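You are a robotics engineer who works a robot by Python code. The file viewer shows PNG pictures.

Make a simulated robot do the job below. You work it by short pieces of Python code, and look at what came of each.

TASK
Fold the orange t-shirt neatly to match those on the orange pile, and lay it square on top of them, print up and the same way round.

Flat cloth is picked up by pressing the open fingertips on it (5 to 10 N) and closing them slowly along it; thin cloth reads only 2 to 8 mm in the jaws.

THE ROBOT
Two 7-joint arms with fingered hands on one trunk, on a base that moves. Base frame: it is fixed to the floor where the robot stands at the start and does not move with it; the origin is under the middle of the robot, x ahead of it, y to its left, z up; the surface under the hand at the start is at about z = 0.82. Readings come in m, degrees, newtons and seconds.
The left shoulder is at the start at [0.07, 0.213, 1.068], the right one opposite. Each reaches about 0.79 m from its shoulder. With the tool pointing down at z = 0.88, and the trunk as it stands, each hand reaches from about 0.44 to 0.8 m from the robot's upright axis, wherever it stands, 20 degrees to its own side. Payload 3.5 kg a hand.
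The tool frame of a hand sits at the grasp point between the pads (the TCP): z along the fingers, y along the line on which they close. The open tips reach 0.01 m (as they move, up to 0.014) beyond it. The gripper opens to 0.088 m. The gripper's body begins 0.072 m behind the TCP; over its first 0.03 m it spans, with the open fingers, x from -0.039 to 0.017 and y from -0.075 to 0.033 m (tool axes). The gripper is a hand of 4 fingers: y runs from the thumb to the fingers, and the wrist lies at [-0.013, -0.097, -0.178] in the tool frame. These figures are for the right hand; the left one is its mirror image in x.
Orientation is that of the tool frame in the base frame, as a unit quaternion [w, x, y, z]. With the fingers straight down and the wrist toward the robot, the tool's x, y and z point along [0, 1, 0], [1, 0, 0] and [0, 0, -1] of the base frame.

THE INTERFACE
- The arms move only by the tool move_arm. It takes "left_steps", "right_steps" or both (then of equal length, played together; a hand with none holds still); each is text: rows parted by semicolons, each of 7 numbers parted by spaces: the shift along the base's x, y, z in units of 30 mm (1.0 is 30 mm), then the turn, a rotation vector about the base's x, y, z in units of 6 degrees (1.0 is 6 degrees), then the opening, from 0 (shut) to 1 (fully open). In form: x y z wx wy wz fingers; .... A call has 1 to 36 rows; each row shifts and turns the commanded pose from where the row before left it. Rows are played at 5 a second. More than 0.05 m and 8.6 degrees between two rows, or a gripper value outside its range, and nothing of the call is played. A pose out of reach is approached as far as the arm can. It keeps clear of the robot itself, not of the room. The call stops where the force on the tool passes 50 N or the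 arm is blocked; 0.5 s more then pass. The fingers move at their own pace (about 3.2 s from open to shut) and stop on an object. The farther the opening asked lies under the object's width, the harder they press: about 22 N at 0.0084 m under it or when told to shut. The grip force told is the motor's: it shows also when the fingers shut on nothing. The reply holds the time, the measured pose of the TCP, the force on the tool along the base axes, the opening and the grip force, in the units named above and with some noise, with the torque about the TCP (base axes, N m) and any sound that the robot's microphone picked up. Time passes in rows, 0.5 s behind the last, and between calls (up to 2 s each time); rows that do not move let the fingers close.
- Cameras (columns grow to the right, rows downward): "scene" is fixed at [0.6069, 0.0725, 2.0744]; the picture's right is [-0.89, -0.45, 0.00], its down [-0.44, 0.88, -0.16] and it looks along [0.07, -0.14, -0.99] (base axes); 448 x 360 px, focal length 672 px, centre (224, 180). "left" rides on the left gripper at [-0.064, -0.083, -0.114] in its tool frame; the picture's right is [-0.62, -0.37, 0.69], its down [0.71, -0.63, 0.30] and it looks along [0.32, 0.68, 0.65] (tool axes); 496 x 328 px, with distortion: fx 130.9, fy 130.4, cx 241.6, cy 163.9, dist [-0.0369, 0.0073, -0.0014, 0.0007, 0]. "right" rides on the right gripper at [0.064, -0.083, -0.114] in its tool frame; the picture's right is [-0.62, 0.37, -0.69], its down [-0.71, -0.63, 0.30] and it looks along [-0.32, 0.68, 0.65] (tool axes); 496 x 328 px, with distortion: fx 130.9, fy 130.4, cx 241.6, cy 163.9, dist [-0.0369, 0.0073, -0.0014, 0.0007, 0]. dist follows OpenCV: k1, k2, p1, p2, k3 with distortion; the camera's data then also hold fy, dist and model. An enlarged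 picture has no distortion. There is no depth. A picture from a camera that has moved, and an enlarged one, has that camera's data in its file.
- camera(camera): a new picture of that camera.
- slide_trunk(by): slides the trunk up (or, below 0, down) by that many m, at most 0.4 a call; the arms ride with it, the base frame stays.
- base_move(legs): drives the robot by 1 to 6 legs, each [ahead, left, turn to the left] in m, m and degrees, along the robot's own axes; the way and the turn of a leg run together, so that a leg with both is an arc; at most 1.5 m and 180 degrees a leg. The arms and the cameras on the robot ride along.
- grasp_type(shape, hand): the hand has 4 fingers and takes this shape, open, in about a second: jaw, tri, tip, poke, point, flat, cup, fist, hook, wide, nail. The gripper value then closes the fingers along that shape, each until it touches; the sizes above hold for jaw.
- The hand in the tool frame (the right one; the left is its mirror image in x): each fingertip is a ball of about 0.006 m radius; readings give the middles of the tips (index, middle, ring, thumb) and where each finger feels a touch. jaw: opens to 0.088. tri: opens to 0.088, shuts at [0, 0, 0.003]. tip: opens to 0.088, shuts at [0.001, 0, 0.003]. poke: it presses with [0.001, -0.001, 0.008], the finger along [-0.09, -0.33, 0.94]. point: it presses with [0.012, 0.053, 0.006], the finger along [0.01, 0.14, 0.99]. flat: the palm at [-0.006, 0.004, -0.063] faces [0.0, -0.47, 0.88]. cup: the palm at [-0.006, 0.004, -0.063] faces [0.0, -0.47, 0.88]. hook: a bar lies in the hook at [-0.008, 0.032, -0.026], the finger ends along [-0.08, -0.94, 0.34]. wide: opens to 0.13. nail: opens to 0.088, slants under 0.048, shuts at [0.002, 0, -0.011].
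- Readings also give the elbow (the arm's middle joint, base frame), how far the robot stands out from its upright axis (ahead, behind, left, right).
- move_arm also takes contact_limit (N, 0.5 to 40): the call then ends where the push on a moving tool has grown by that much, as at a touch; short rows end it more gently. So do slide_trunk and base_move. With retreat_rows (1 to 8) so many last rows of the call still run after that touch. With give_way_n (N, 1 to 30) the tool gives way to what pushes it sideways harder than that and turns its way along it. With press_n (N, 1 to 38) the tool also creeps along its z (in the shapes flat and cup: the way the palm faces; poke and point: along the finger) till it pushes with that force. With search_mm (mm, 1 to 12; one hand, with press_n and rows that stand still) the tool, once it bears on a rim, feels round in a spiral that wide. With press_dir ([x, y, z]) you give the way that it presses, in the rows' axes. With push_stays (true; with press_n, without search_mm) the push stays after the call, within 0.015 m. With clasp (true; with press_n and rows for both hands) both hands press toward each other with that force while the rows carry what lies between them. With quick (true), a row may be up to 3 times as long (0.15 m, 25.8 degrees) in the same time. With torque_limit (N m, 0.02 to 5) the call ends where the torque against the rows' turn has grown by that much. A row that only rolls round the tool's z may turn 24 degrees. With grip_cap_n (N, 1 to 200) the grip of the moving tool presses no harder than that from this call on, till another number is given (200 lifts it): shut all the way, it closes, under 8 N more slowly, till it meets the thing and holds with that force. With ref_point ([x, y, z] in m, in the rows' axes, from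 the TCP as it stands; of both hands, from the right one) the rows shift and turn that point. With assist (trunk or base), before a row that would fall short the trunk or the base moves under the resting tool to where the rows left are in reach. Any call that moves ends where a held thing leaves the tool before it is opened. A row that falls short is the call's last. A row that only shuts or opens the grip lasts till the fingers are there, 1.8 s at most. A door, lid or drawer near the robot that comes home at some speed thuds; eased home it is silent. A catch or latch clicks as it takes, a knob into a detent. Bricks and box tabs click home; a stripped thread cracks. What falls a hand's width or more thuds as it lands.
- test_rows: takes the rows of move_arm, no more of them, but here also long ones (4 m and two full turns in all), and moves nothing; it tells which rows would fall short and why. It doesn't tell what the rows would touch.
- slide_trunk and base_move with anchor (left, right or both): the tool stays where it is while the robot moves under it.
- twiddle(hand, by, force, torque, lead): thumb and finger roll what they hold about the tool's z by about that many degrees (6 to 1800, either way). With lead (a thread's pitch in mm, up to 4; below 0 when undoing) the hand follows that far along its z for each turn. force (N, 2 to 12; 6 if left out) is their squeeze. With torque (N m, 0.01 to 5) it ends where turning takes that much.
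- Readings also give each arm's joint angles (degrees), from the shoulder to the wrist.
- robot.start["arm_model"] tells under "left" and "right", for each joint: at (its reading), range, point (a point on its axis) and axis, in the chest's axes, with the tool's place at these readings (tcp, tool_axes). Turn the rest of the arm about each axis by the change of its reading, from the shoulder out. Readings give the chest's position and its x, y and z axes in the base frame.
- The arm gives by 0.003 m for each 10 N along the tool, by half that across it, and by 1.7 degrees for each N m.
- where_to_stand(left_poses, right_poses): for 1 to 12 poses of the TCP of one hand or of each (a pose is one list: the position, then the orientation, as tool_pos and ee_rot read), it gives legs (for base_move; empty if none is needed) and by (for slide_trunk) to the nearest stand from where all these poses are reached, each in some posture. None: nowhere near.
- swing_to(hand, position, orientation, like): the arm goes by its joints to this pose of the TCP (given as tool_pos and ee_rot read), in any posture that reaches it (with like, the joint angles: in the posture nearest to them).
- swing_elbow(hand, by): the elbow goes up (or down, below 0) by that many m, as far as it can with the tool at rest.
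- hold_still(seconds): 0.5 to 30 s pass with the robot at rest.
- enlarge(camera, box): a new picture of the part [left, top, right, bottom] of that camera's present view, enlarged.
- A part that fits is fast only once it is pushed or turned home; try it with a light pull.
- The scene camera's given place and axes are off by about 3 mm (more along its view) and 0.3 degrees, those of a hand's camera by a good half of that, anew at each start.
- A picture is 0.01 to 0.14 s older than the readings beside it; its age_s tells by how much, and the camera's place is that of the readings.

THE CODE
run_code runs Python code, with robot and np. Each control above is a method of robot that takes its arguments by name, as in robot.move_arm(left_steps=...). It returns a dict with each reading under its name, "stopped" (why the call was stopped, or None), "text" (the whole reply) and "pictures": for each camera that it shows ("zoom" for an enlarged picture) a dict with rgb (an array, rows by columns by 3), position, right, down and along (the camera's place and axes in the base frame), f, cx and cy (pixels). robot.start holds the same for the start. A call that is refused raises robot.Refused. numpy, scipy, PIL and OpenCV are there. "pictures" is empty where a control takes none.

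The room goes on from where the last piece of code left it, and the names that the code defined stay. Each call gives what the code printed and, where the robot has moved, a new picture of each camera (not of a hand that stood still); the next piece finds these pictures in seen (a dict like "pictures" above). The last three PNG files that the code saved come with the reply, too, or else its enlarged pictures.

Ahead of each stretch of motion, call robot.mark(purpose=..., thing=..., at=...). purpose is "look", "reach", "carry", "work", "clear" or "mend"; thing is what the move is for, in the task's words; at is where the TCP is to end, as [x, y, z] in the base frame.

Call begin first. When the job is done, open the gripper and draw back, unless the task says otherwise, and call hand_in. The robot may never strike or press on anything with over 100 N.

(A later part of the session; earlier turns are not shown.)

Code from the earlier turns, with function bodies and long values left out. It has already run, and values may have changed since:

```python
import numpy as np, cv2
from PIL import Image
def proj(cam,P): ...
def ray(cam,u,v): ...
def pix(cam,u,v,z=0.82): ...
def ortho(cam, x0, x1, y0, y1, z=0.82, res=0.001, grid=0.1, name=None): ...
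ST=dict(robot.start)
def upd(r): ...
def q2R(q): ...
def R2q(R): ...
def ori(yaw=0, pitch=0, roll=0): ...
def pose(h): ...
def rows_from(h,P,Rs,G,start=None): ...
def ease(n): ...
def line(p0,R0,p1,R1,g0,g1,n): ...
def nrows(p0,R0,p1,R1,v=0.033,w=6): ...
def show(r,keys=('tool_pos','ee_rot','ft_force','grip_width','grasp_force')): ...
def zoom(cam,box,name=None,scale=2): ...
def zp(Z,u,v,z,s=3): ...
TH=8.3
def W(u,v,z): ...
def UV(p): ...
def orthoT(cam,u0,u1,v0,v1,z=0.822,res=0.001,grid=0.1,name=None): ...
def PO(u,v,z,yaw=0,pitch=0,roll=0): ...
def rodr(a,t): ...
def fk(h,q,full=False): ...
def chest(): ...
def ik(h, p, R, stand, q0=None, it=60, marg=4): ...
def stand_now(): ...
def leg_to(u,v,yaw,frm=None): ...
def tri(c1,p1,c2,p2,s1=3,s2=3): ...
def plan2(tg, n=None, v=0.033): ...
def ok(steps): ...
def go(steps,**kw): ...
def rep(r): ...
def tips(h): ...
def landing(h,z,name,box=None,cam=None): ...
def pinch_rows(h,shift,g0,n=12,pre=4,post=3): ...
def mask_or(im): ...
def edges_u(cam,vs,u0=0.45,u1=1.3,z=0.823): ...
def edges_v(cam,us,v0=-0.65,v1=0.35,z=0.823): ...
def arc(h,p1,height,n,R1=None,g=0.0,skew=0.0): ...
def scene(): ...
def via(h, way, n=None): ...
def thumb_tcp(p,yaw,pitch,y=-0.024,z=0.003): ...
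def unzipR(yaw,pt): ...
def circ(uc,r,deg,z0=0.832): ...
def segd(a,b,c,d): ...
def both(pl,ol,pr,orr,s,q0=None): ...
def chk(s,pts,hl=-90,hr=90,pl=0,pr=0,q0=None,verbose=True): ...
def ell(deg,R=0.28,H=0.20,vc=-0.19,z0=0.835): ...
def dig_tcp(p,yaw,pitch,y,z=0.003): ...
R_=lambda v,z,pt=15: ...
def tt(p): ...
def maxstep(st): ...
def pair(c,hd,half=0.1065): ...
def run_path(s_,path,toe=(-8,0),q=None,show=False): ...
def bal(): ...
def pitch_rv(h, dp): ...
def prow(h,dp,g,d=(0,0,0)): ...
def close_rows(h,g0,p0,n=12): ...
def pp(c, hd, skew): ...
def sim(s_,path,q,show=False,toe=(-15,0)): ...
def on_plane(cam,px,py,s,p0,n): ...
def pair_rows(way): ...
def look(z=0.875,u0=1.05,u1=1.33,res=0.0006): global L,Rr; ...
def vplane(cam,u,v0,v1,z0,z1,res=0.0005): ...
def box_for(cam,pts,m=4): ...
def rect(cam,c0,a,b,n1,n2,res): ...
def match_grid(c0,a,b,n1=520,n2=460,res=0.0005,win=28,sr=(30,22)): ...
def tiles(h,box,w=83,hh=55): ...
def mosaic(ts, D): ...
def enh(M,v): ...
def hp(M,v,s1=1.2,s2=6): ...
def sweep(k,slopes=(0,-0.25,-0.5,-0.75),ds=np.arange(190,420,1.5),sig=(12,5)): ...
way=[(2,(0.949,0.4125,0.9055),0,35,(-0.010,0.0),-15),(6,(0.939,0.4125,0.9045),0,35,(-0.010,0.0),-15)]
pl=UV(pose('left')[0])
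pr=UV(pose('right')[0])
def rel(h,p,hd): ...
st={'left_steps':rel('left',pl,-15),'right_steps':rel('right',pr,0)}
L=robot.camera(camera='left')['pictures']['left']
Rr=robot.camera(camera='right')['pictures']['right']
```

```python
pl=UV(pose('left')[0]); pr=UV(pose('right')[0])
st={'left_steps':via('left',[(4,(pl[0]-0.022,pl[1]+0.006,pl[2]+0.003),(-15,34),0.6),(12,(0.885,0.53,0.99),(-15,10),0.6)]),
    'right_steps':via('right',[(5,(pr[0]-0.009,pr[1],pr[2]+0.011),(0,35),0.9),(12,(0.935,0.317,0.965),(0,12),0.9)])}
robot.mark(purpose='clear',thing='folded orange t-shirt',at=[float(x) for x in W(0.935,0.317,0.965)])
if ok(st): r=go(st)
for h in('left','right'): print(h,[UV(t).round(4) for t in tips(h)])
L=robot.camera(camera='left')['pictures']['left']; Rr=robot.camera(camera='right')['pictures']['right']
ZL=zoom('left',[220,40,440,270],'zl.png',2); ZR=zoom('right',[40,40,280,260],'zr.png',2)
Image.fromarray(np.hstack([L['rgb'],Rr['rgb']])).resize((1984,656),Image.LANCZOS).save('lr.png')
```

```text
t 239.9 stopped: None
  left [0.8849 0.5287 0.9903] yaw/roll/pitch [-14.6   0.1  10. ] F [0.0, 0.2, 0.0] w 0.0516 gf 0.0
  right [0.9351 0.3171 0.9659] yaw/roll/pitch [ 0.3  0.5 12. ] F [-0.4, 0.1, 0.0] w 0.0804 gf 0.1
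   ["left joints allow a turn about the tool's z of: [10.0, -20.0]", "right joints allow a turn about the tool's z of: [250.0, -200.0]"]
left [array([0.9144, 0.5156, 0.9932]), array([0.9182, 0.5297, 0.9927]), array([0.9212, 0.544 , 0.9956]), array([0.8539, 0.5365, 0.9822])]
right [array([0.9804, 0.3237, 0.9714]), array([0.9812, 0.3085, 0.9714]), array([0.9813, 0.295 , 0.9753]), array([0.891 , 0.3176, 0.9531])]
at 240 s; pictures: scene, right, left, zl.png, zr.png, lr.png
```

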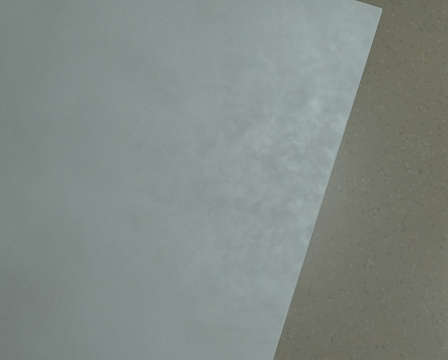

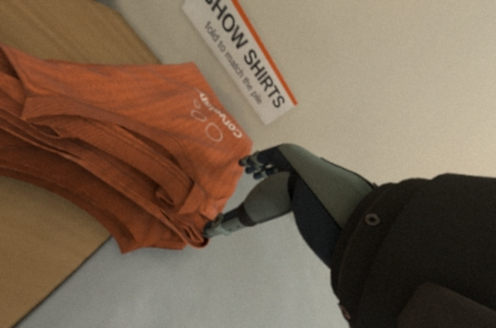

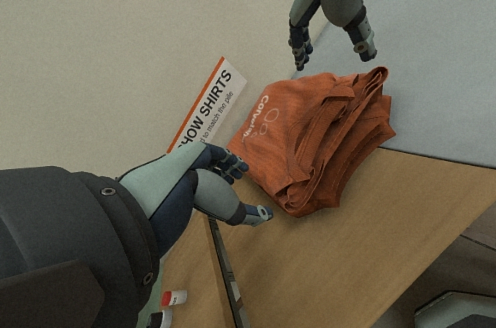

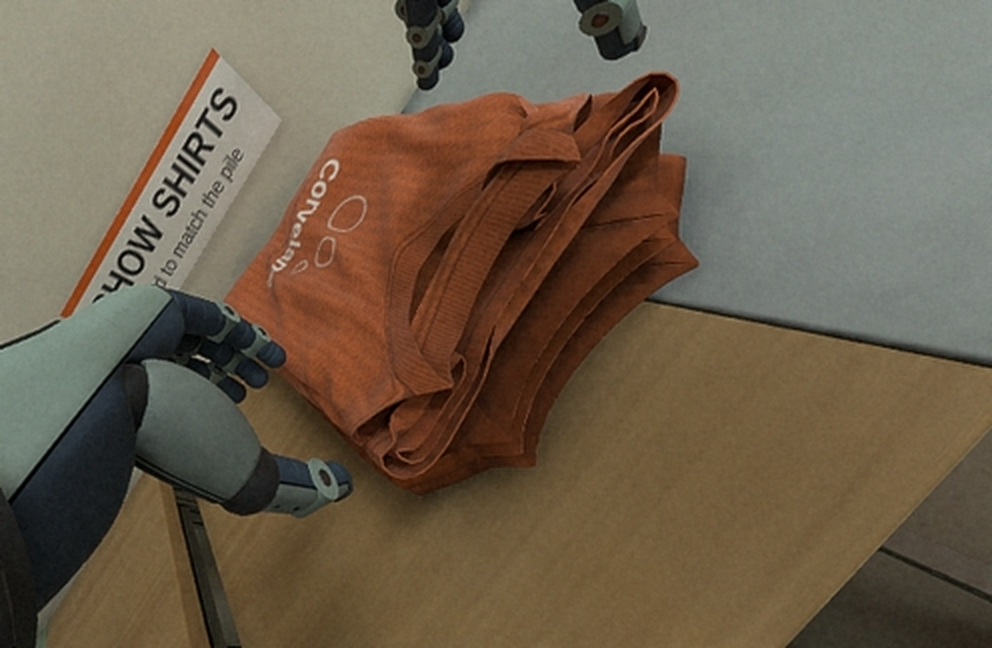

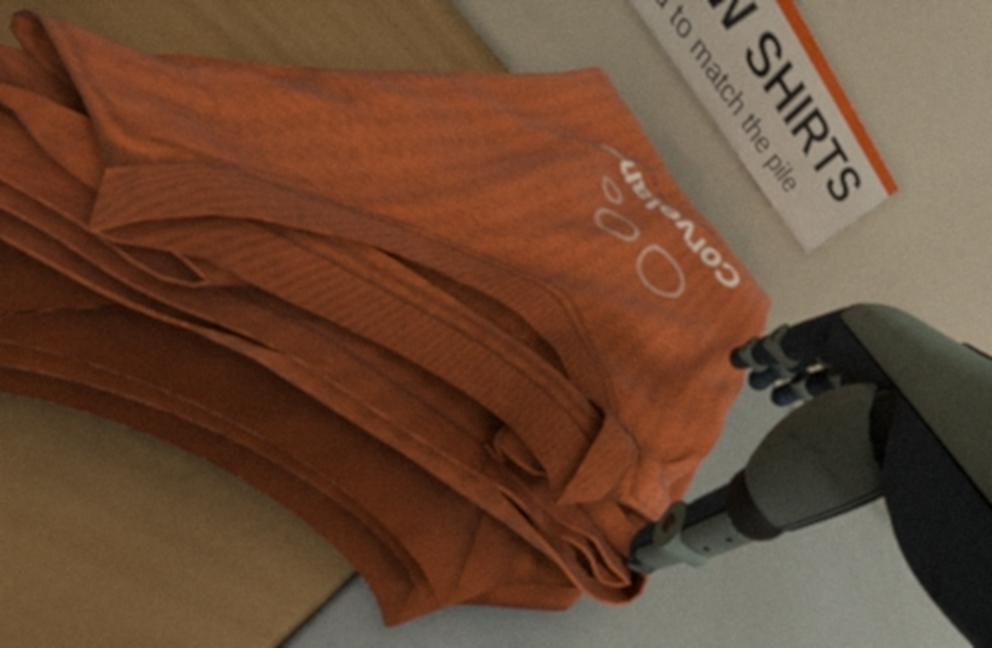

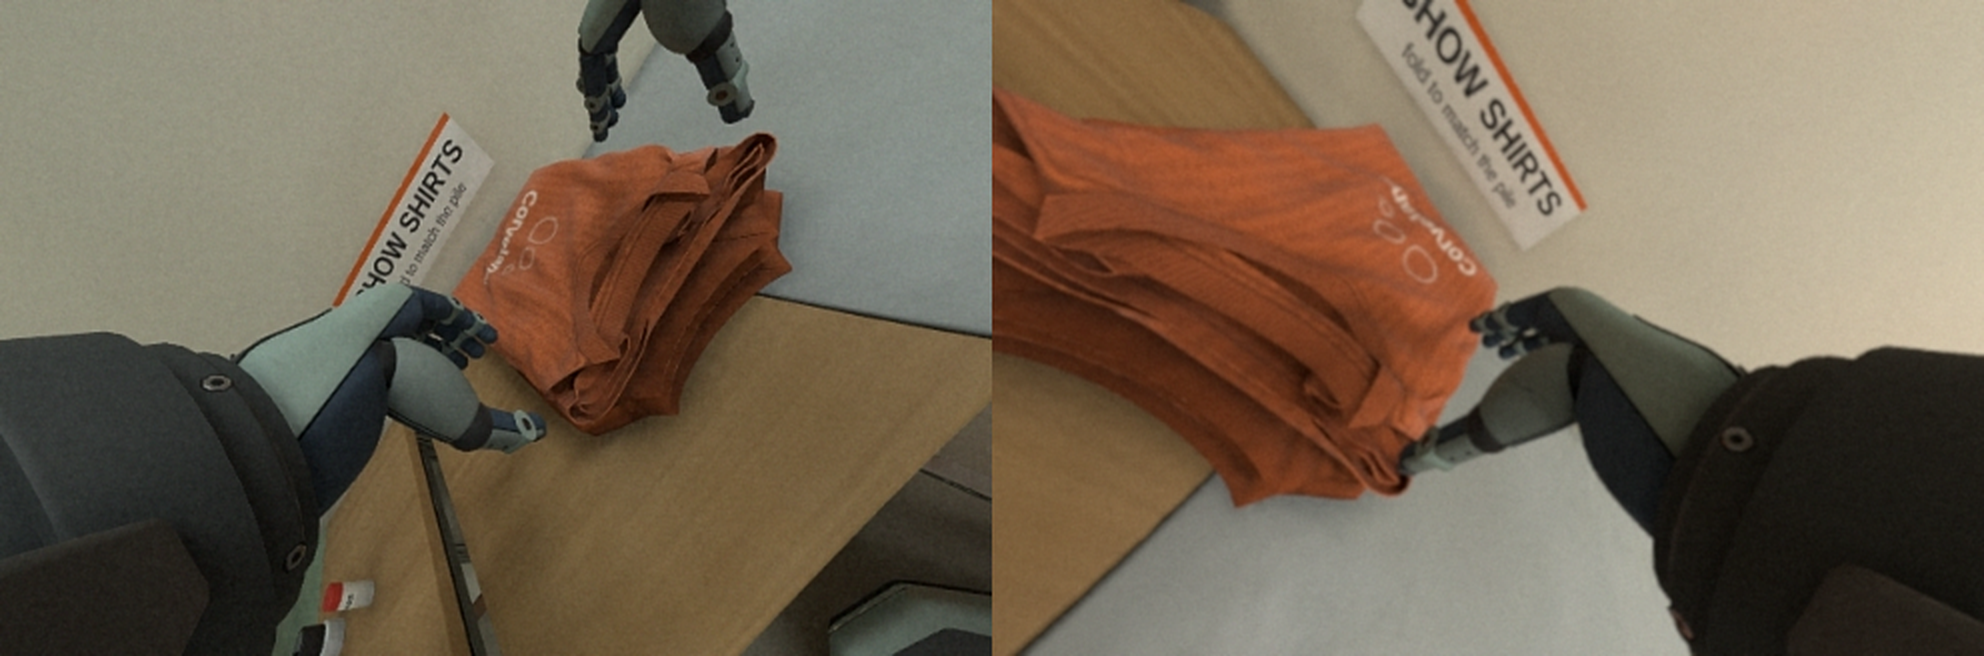

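```python
print(UV(L['position']),UV(Rr['position']))
P={'left collar tip':((452,386),(92,229)),'right collar tip':((580,160),(558,503)),'left seam':((418,396),(104,168)),'hem R corner':((672,76),(635,600)),
   'C':((335,165),(735,282)),'leaf':((362,200),(681,292)),'sign':((282,119),(808,253)),'far R':((336,131),(770,303)),'far L':((224,300),(600,69)),
   'pile bottom R tip':((697,264),(388,626)),'hem flap L end':((462,357),(200,279)),'R shoulder':((592,95),(655,520))}
for k,(a,b) in P.items(): print(k,tri(ZL,a,ZR,b,2,2))
a=orthoT(ZL,0.82,1.28,0.22,0.60,0.905,0.0005,0.05); b=orthoT(ZR,0.82,1.28,0.22,0.60,0.905,0.0005,0.05)
Image.fromarray(np.hstack([a,b])).save('o1.png')
ZL3=zoom('left',[320,55,410,135],'zl3.png',2); ZL4=zoom('left',[255,150,345,225],'zl4.png',2)
```

```text
[0.7698 0.4927 1.0893] [0.829  0.3804 1.0608]
left collar tip (array([0.8868, 0.4783, 0.9035]), 0.0021)
right collar tip (array([0.904 , 0.3369, 0.9018]), 0.0004)
left seam (array([0.8994, 0.4929, 0.905 ]), 0.0024)
hem R corner (array([0.898 , 0.2753, 0.8869]), 0.0012)
C (array([1.147 , 0.3275, 0.9141]), 0.0083)
leaf (array([1.0952, 0.3555, 0.8928]), 0.0097)
sign (array([1.2561, 0.2874, 0.96  ]), 0.0072)
far R (array([1.1912, 0.2796, 0.9134]), 0.0039)
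far L (array([1.1624, 0.521 , 0.9335]), 0.0039)
pile bottom R tip (array([0.8616, 0.3436, 0.8192]), 0.0003)
hem flap L end (array([0.8935, 0.4611, 0.9008]), 0.0014)
R shoulder (array([0.927 , 0.2887, 0.8975]), 0.0025)
at 240 s; pictures: o1.png, zl3.png, zl4.png
```

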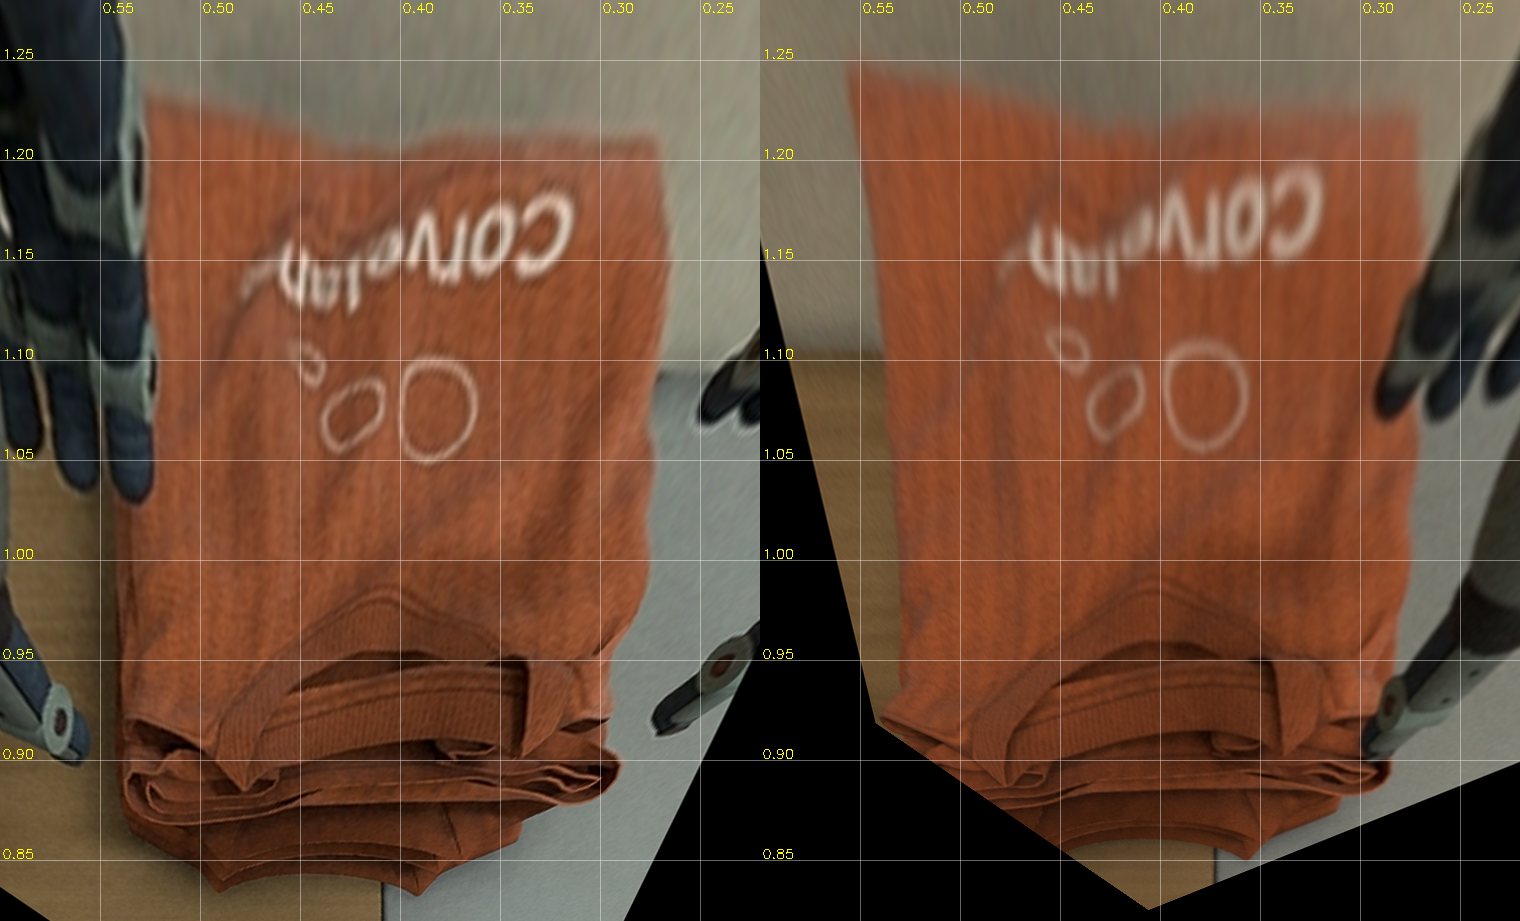

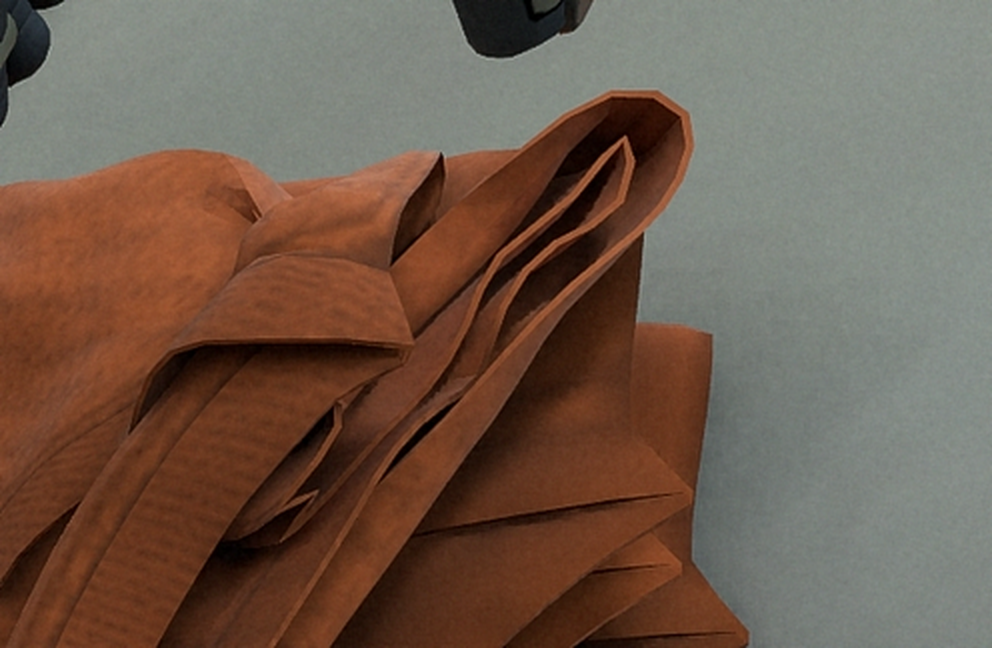

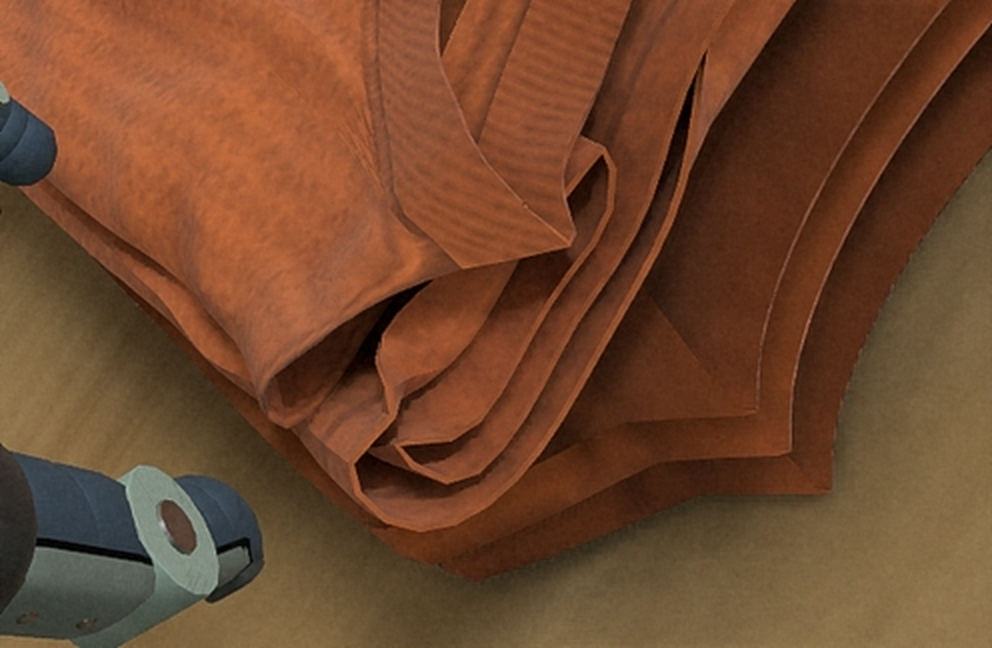

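```python
def th(p,hd,pitch,g): return dig_tcp(p,hd,pitch,-(0.0068+0.0435*g),0.002)
TLp=th((0.897,0.514,0.920),-15,28,0.5); TRp=th((0.906,0.311,0.920),0,28,0.5)
st={'left_steps':via('left',[(9,TLp,(-15,28),0.5)]),'right_steps':via('right',[(9,TRp,(0,28),0.5)])}
print(TLp,TRp,maxstep(st))
robot.mark(purpose='mend',thing='orange t-shirt (shoulders, top half slipped back)',at=[float(x) for x in W(*TRp)])
if ok(st): r=go(st)
for h in('left','right'): print(h,[UV(t).round(4) for t in tips(h)])
ZL=landing('left',0.899,'zl.png',[220,140,340,250]); ZR=landing('right',0.899,'zr.png',[140,135,270,250])
ZL3=zoom('left',[290,20,420,150],'zl3.png',2)
```

```text
(np.float64(0.9204422573510166), np.float64(0.5077186660740326), np.float64(0.9351693083032551)) (np.float64(0.9302692106505508), np.float64(0.31100000000000005), np.float64(0.9351693083032551)) {'left_steps': (9, np.float64(0.0114), np.float64(2.99)), 'right_steps': (9, np.float64(0.0053), np.float64(2.66))}
t 242.2 stopped: None
  left [0.9203 0.5076 0.9352] yaw/roll/pitch [-15.2   0.1  28.2] F [0.3, 0.3, -0.2] w 0.0444 gf 0.2
  right [0.9306 0.311  0.9353] yaw/roll/pitch [-0.  -0.1 28. ] F [-0.3, -0.1, -0.4] w 0.0403 gf 0.0
   ["left joints allow a turn about the tool's z of: [50.0, -60.0]", "right joints allow a turn about the tool's z of: [30.0, -190.0]"]
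left [array([0.9445, 0.4959, 0.9459]), array([0.948 , 0.5105, 0.9454]), array([0.9515, 0.5231, 0.9484]), array([0.8959, 0.514 , 0.9199])]
right [array([0.9542, 0.3167, 0.945 ]), array([0.9548, 0.3017, 0.9452]), array([0.9554, 0.2882, 0.9488]), array([0.9082, 0.3116, 0.921 ])]
at 242 s; pictures: scene, right, left, zl.png, zr.png, zl3.png
```

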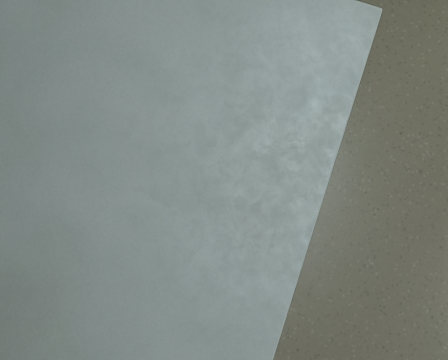

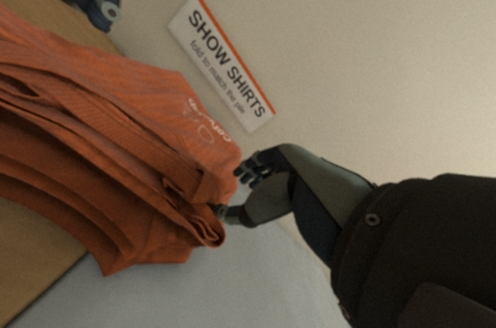

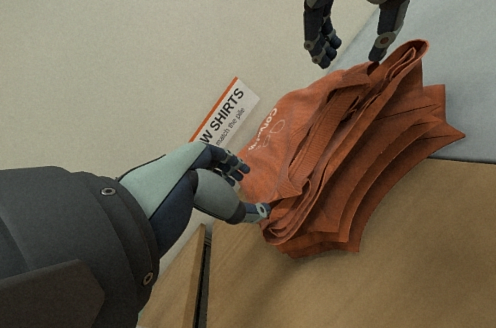

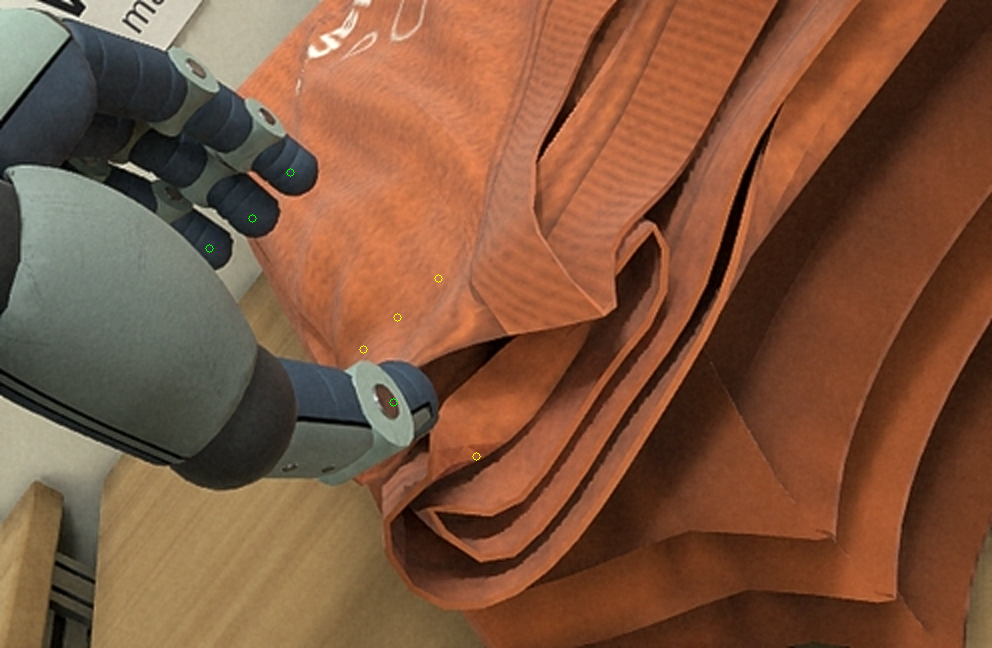

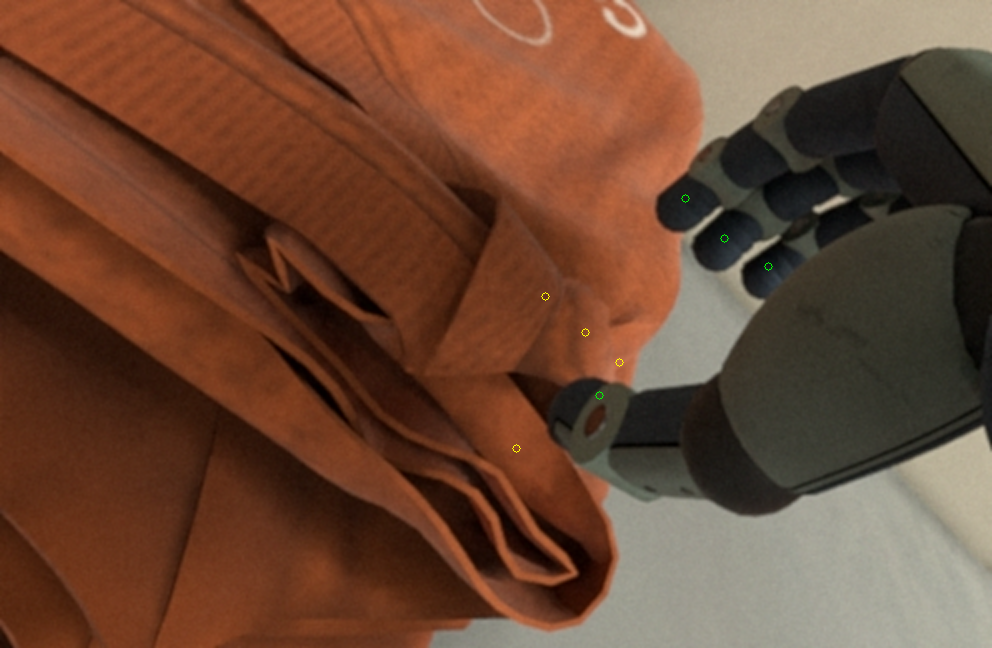

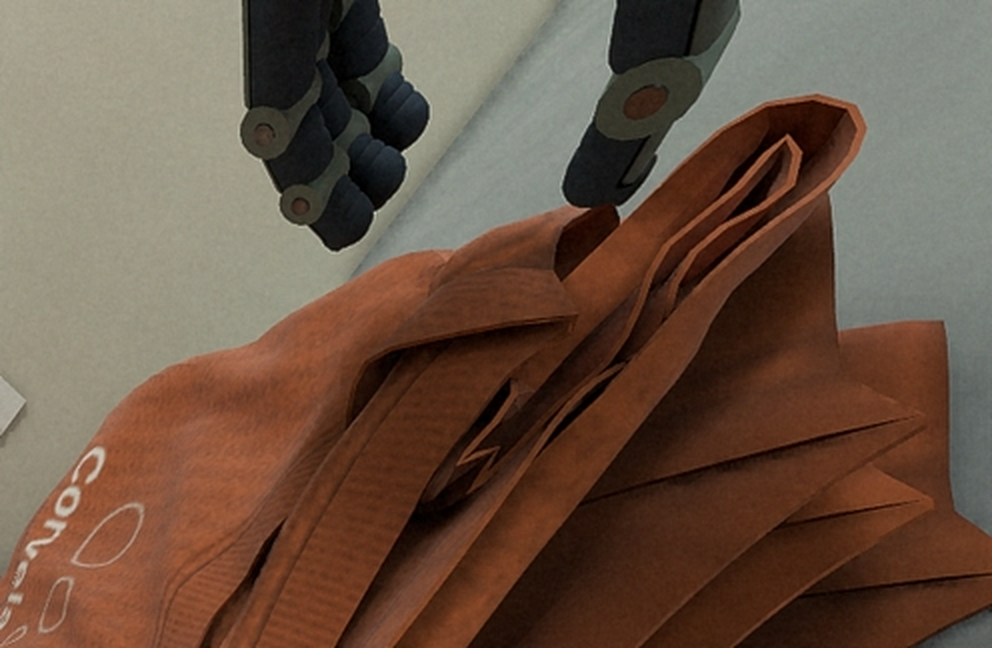

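```python
for k,a,b in [('seam',(508,335),(460,268)),('tip',(612,311),(572,245)),('top ply kink',(430,470),(386,411)),('2nd ply corner',(418,512),(384,445)),('2nd ply bend',(497,515),(445,441)),('flap end',(655,222),(604,147)),('outer ply',(465,609),(430,528))]:
    print('L',k,tri(ZL,a,ZL4,b,2,2))
for k,a,b in [('tip',(430,374),(575,320)),('seam',(515,372),(556,272)),('2nd ply corner',(577,572),(787,137)),('2nd ply',(480,462),(660,258)),('outer',(612,560),(830,97))]:
    print('R',k,tri(ZR,a,ZL3,b,2,2))
for z in (0.9,0.905,0.91): print(z,'L shoulder edge',UV(zp(ZL,430,362,z,2)).round(4),'top ply edge',UV(zp(ZL,505,440,z,2)).round(4),'R shoulder edge',UV(zp(ZR,556,383,z,2)).round(4),'R top ply edge',UV(zp(ZR,520,480,z,2)).round(4))
```

```text
L seam (array([0.8958, 0.4924, 0.9101]), 0.0006)
L tip (array([0.8825, 0.4784, 0.9077]), 0.0014)
L top ply kink (array([0.8946, 0.5215, 0.9056]), 0.0019)
L 2nd ply corner (array([0.8906, 0.5271, 0.9055]), 0.0007)
L 2nd ply bend (array([0.8904, 0.5207, 0.8916]), 0.0022)
L flap end (array([0.8887, 0.4614, 0.907 ]), 0.0002)
L outer ply (array([0.8831, 0.5353, 0.8912]), 0.0019)
R tip (array([0.9082, 0.3359, 0.9012]), 0.0026)
R seam (array([0.9189, 0.3213, 0.9054]), 0.0024)
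R 2nd ply corner (array([0.9039, 0.283 , 0.8912]), 0.0039)
R 2nd ply (array([0.9058, 0.3161, 0.8955]), 0.0035)
R outer (array([0.9028, 0.2787, 0.895 ]), 0.0039)
0.9 L shoulder edge [0.9241 0.5102 0.9   ] top ply edge [0.8918 0.5075 0.9   ] R shoulder edge [0.9301 0.3073 0.9   ] R top ply edge [0.9016 0.3094 0.9   ]
0.905 L shoulder edge [0.9167 0.5086 0.905 ] top ply edge [0.8861 0.5061 0.905 ] R shoulder edge [0.9236 0.3108 0.905 ] R top ply edge [0.8965 0.3129 0.905 ]
0.91 L shoulder edge [0.9094 0.5071 0.91  ] top ply edge [0.8804 0.5046 0.91  ] R shoulder edge [0.917  0.3143 0.91  ] R top ply edge [0.8914 0.3163 0.91  ]
at 242 s; pictures: none, as the robot has not moved
```

```python
st={'left_steps':via('left',[(3,th((0.899,0.514,0.906),-15,28,0.5),(-15,28),0.5),(9,th((0.899,0.514,0.895),-15,28,0.5),(-15,28),0.5)]),
    'right_steps':via('right',[(3,th((0.910,0.311,0.906),0,28,0.5),(0,28),0.5),(9,th((0.910,0.311,0.895),0,28,0.5),(0,28),0.5)])}
T0={h:np.array(ST[h+'_wrist_torque']) for h in('left','right')}; F0={h:np.array(ST[h+'_ft_force']) for h in('left','right')}
r=go(st,contact_limit=2); bal()
ZL=zoom('left',[220,140,340,250],'zl.png',2); ZR=zoom('right',[140,135,270,250],'zr.png',2); ZL3=zoom('left',[290,20,420,150],'zl3.png',2)
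```

```text
t 244.3 stopped: None
  left [0.9229 0.5083 0.9102] yaw/roll/pitch [-15.1  -0.3  27.7] F [-0.4, 0.4, -0.1] w 0.0444 gf 0.1
  right [0.9339 0.311  0.9094] yaw/roll/pitch [-0.  -0.  27.9] F [-0.5, 0.2, -0.1] w 0.0432 gf 0.0
   ["left joints allow a turn about the tool's z of: [40.0, -70.0]", "right joints allow a turn about the tool's z of: [40.0, -190.0]"]
left tips [array([0.9472, 0.4967, 0.9207]), array([0.9507, 0.5113, 0.9201]), array([0.9543, 0.5239, 0.923 ]), array([0.8983, 0.5147, 0.8952])] F uvz [-0.7  0.2  0.1] T uvz [-0.006 -0.04   0.01 ]
right tips [array([0.959 , 0.3153, 0.9197]), array([0.9599, 0.3019, 0.9191]), array([0.9587, 0.2882, 0.9228]), array([0.9098, 0.3111, 0.8937])] F uvz [-0.2  0.3  0.3] T uvz [-0.027  0.024 -0.02 ]
at 244 s; pictures: scene, right, left, zl.png, zr.png, zl3.png
```

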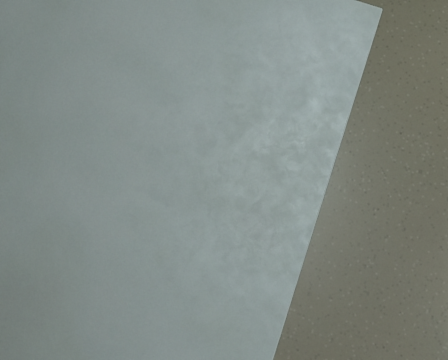

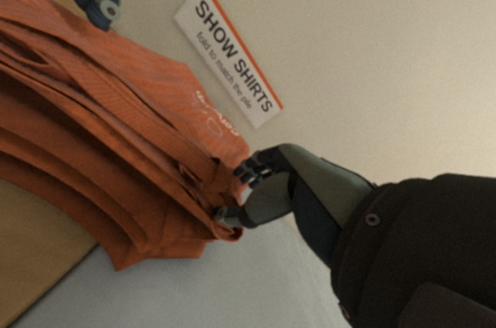

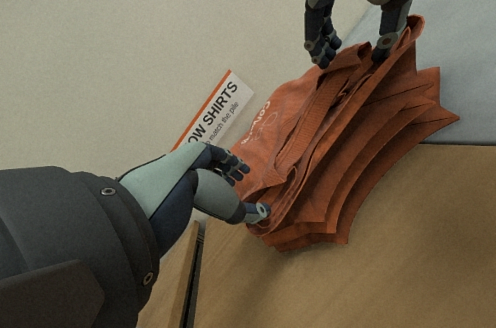

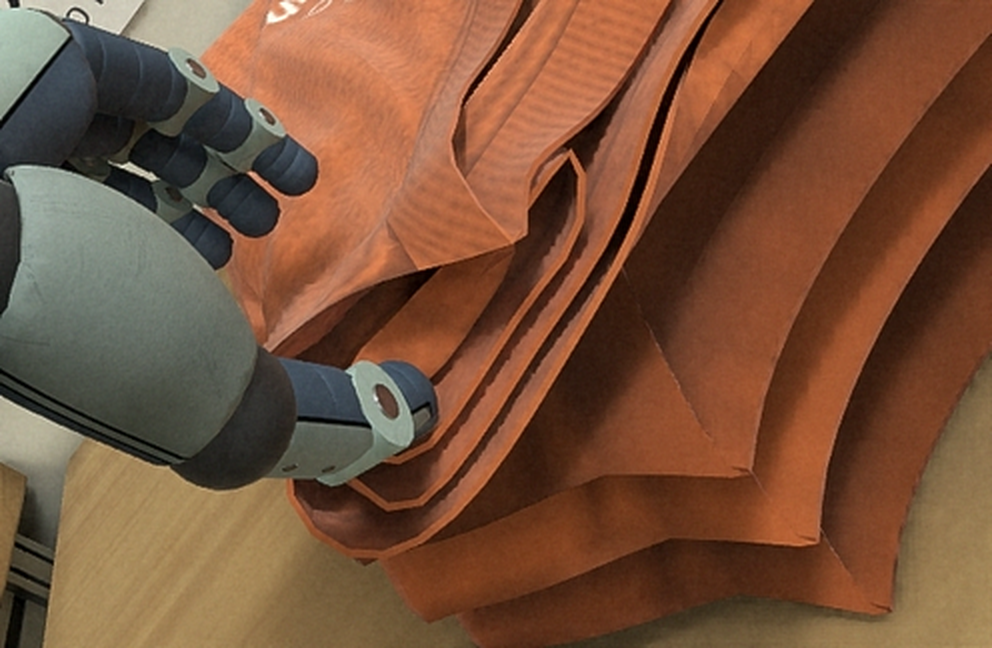

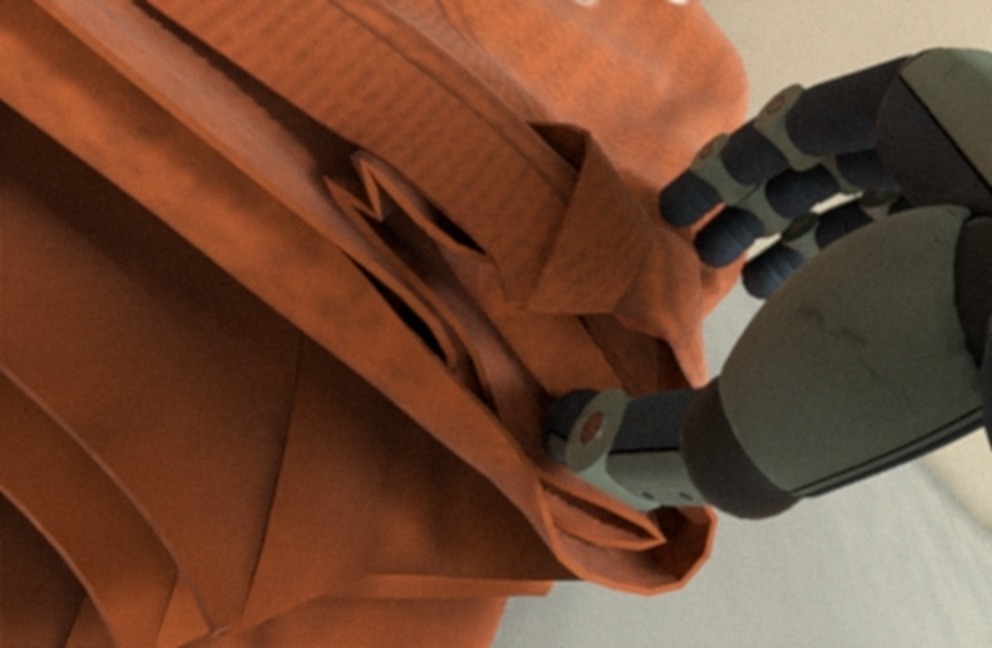

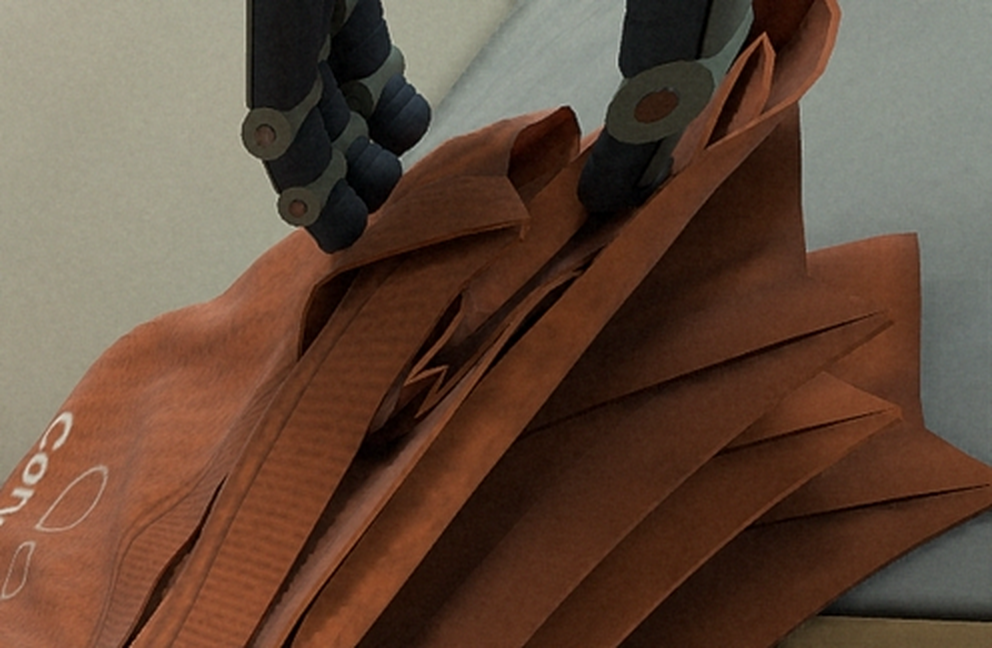

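```python
st={'left_steps':via('left',[(3,th((0.904,0.514,0.898),-15,28,0.45),(-15,28),0.45),(9,th((0.921,0.513,0.8995),-15,26,0.3),(-15,26),0.3)]),
    'right_steps':via('right',[(3,th((0.916,0.311,0.897),0,28,0.45),(0,28),0.45),(9,th((0.935,0.312,0.8985),0,26,0.3),(0,26),0.3)])}
r=go(st,contact_limit=3); bal()
ZL=zoom('left',[220,140,340,250],'zl.png',2); ZR=zoom('right',[140,135,270,250],'zr.png',2); ZL3=zoom('left',[290,20,420,150],'zl3.png',2)
```

```text
t 246.7 stopped: None
  left [0.9372 0.5086 0.91  ] yaw/roll/pitch [-14.8   0.3  26.3] F [0.1, 0.1, -0.1] w 0.0264 gf 0.1
  right [0.9522 0.312  0.9095] yaw/roll/pitch [ 0.  -0.  26.1] F [-0.6, 0.2, -0.3] w 0.0274 gf 5.5
   ["left joints allow a turn about the tool's z of: [80.0, -80.0]", "right joints allow a turn about the tool's z of: [30.0, -190.0]"]
left tips [array([0.9524, 0.5001, 0.9154]), array([0.9588, 0.5126, 0.9168]), array([0.9565, 0.5275, 0.9169]), array([0.926 , 0.5124, 0.9033])] F uvz [-0.2 -0.2  0.1] T uvz [ 0.02  -0.003  0.01 ]
right tips [array([0.9703, 0.3171, 0.9142]), array([0.9724, 0.3028, 0.9151]), array([0.967 , 0.2887, 0.9177]), array([0.9387, 0.3119, 0.9007])] F uvz [-0.3  0.3  0.1] T uvz [-0.021 -0.007 -0.02 ]
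at 248 s; pictures: scene, right, left, zl.png, zr.png, zl3.png
```

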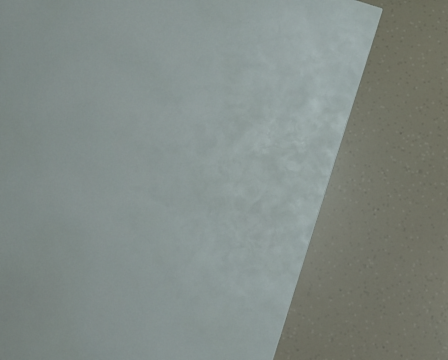

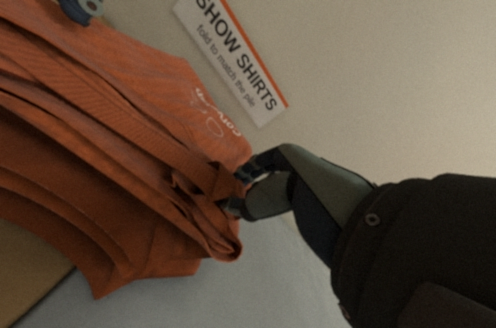

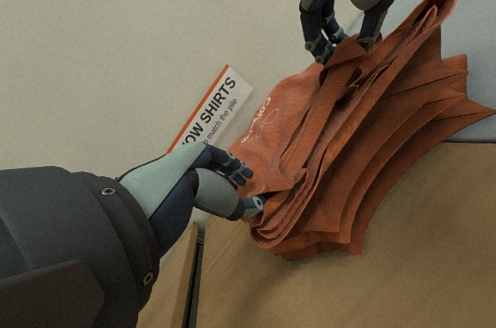

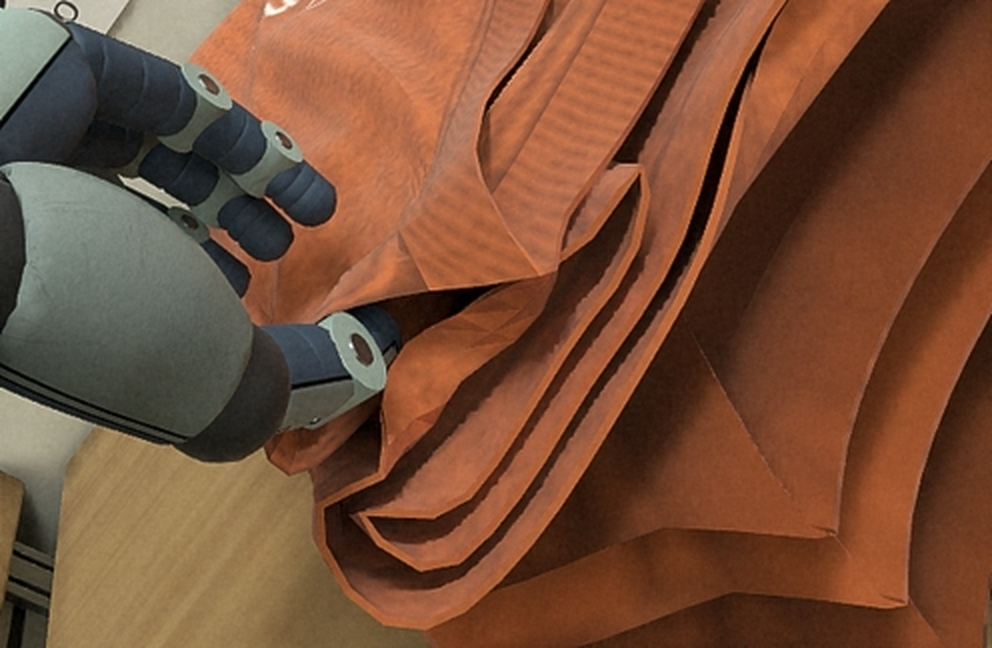

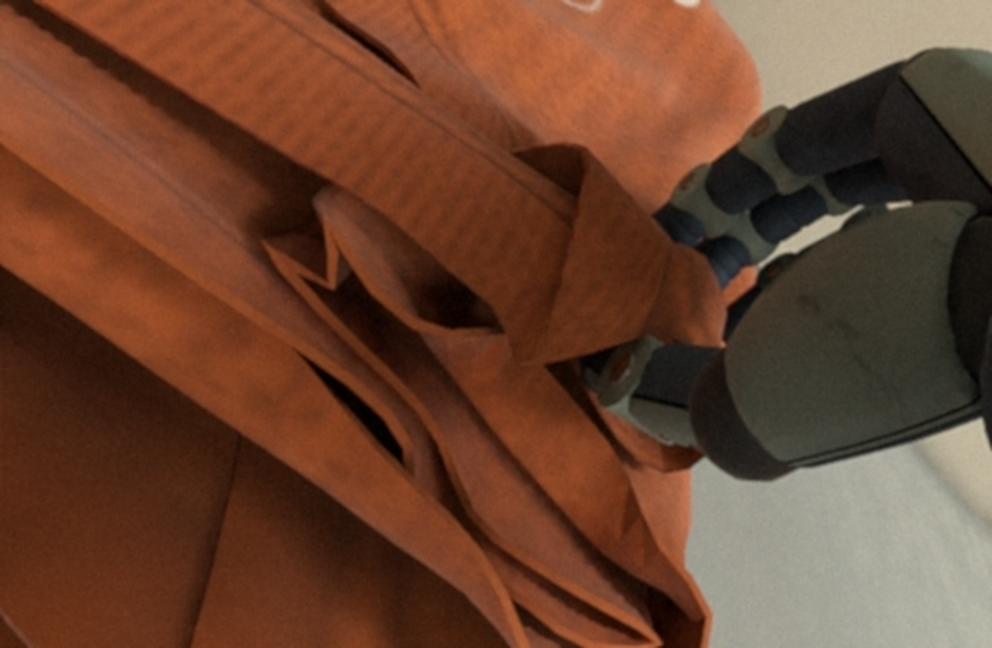

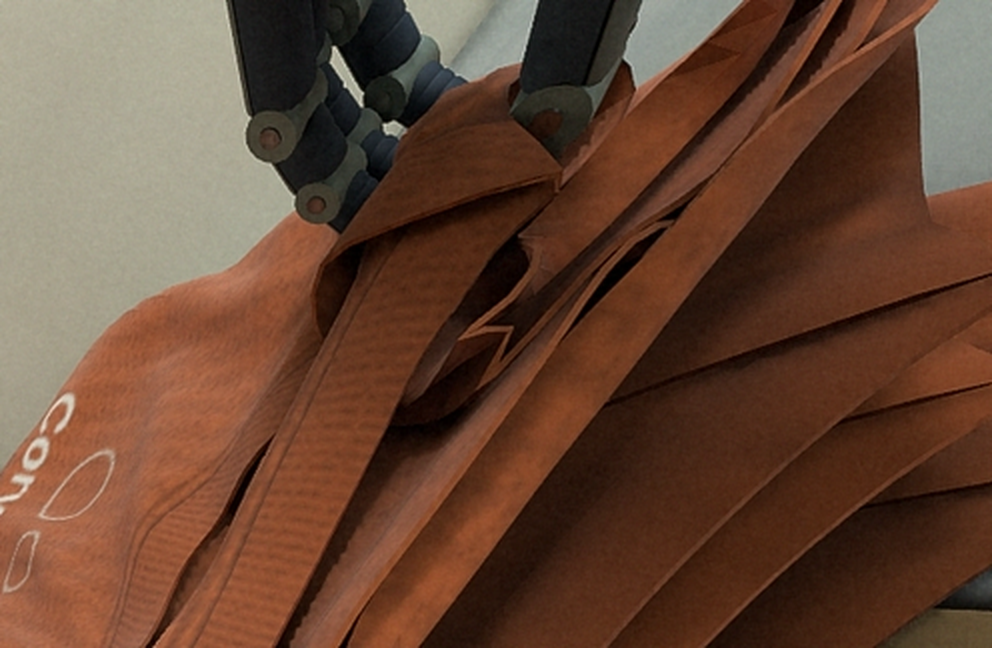

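```python
a=th((0.930,0.512,0.9025),-15,25,0.0); b=th((0.939,0.312,0.9005),0,25,0.0)
st={'left_steps':via('left',[(7,a,(-15,25),0.0),(10,a,(-15,25),0.0)]),'right_steps':via('right',[(7,b,(0,25),0.0),(10,b,(0,25),0.0)])}
r=go(st); bal()
ZL=zoom('left',[220,140,340,250],'zl.png',2); ZR=zoom('right',[140,135,270,250],'zr.png',2); ZL3=zoom('left',[290,20,420,150],'zl3.png',2)
```

```text
t 250.0 stopped: None
  left [0.9351 0.5099 0.9074] yaw/roll/pitch [-14.9  -0.3  24.8] F [0.0, -0.1, -0.6] w 0.0 gf 22.2
  right [0.9445 0.3124 0.9052] yaw/roll/pitch [-0.   0.2 24.8] F [-0.3, 0.1, -0.1] w 0.0058 gf 22.0
   ["left joints allow a turn about the tool's z of: [100.0, -80.0]", "right joints allow a turn about the tool's z of: [30.0, -190.0]"]
left tips [array([0.937 , 0.5043, 0.9048]), array([0.9396, 0.5171, 0.9039]), array([0.9397, 0.5322, 0.9066]), array([0.9292, 0.5111, 0.9009])] F uvz [-0.4 -0.4 -0.4] T uvz [ 0.01  -0.072  0.04 ]
right tips [array([0.9554, 0.3152, 0.9071]), array([0.9526, 0.3019, 0.9065]), array([0.9486, 0.2901, 0.9077]), array([0.9443, 0.3114, 0.9062])] F uvz [0.  0.2 0.3] T uvz [-0.001 -0.01   0.01 ]
at 252 s; pictures: scene, right, left, zl.png, zr.png, zl3.png
```

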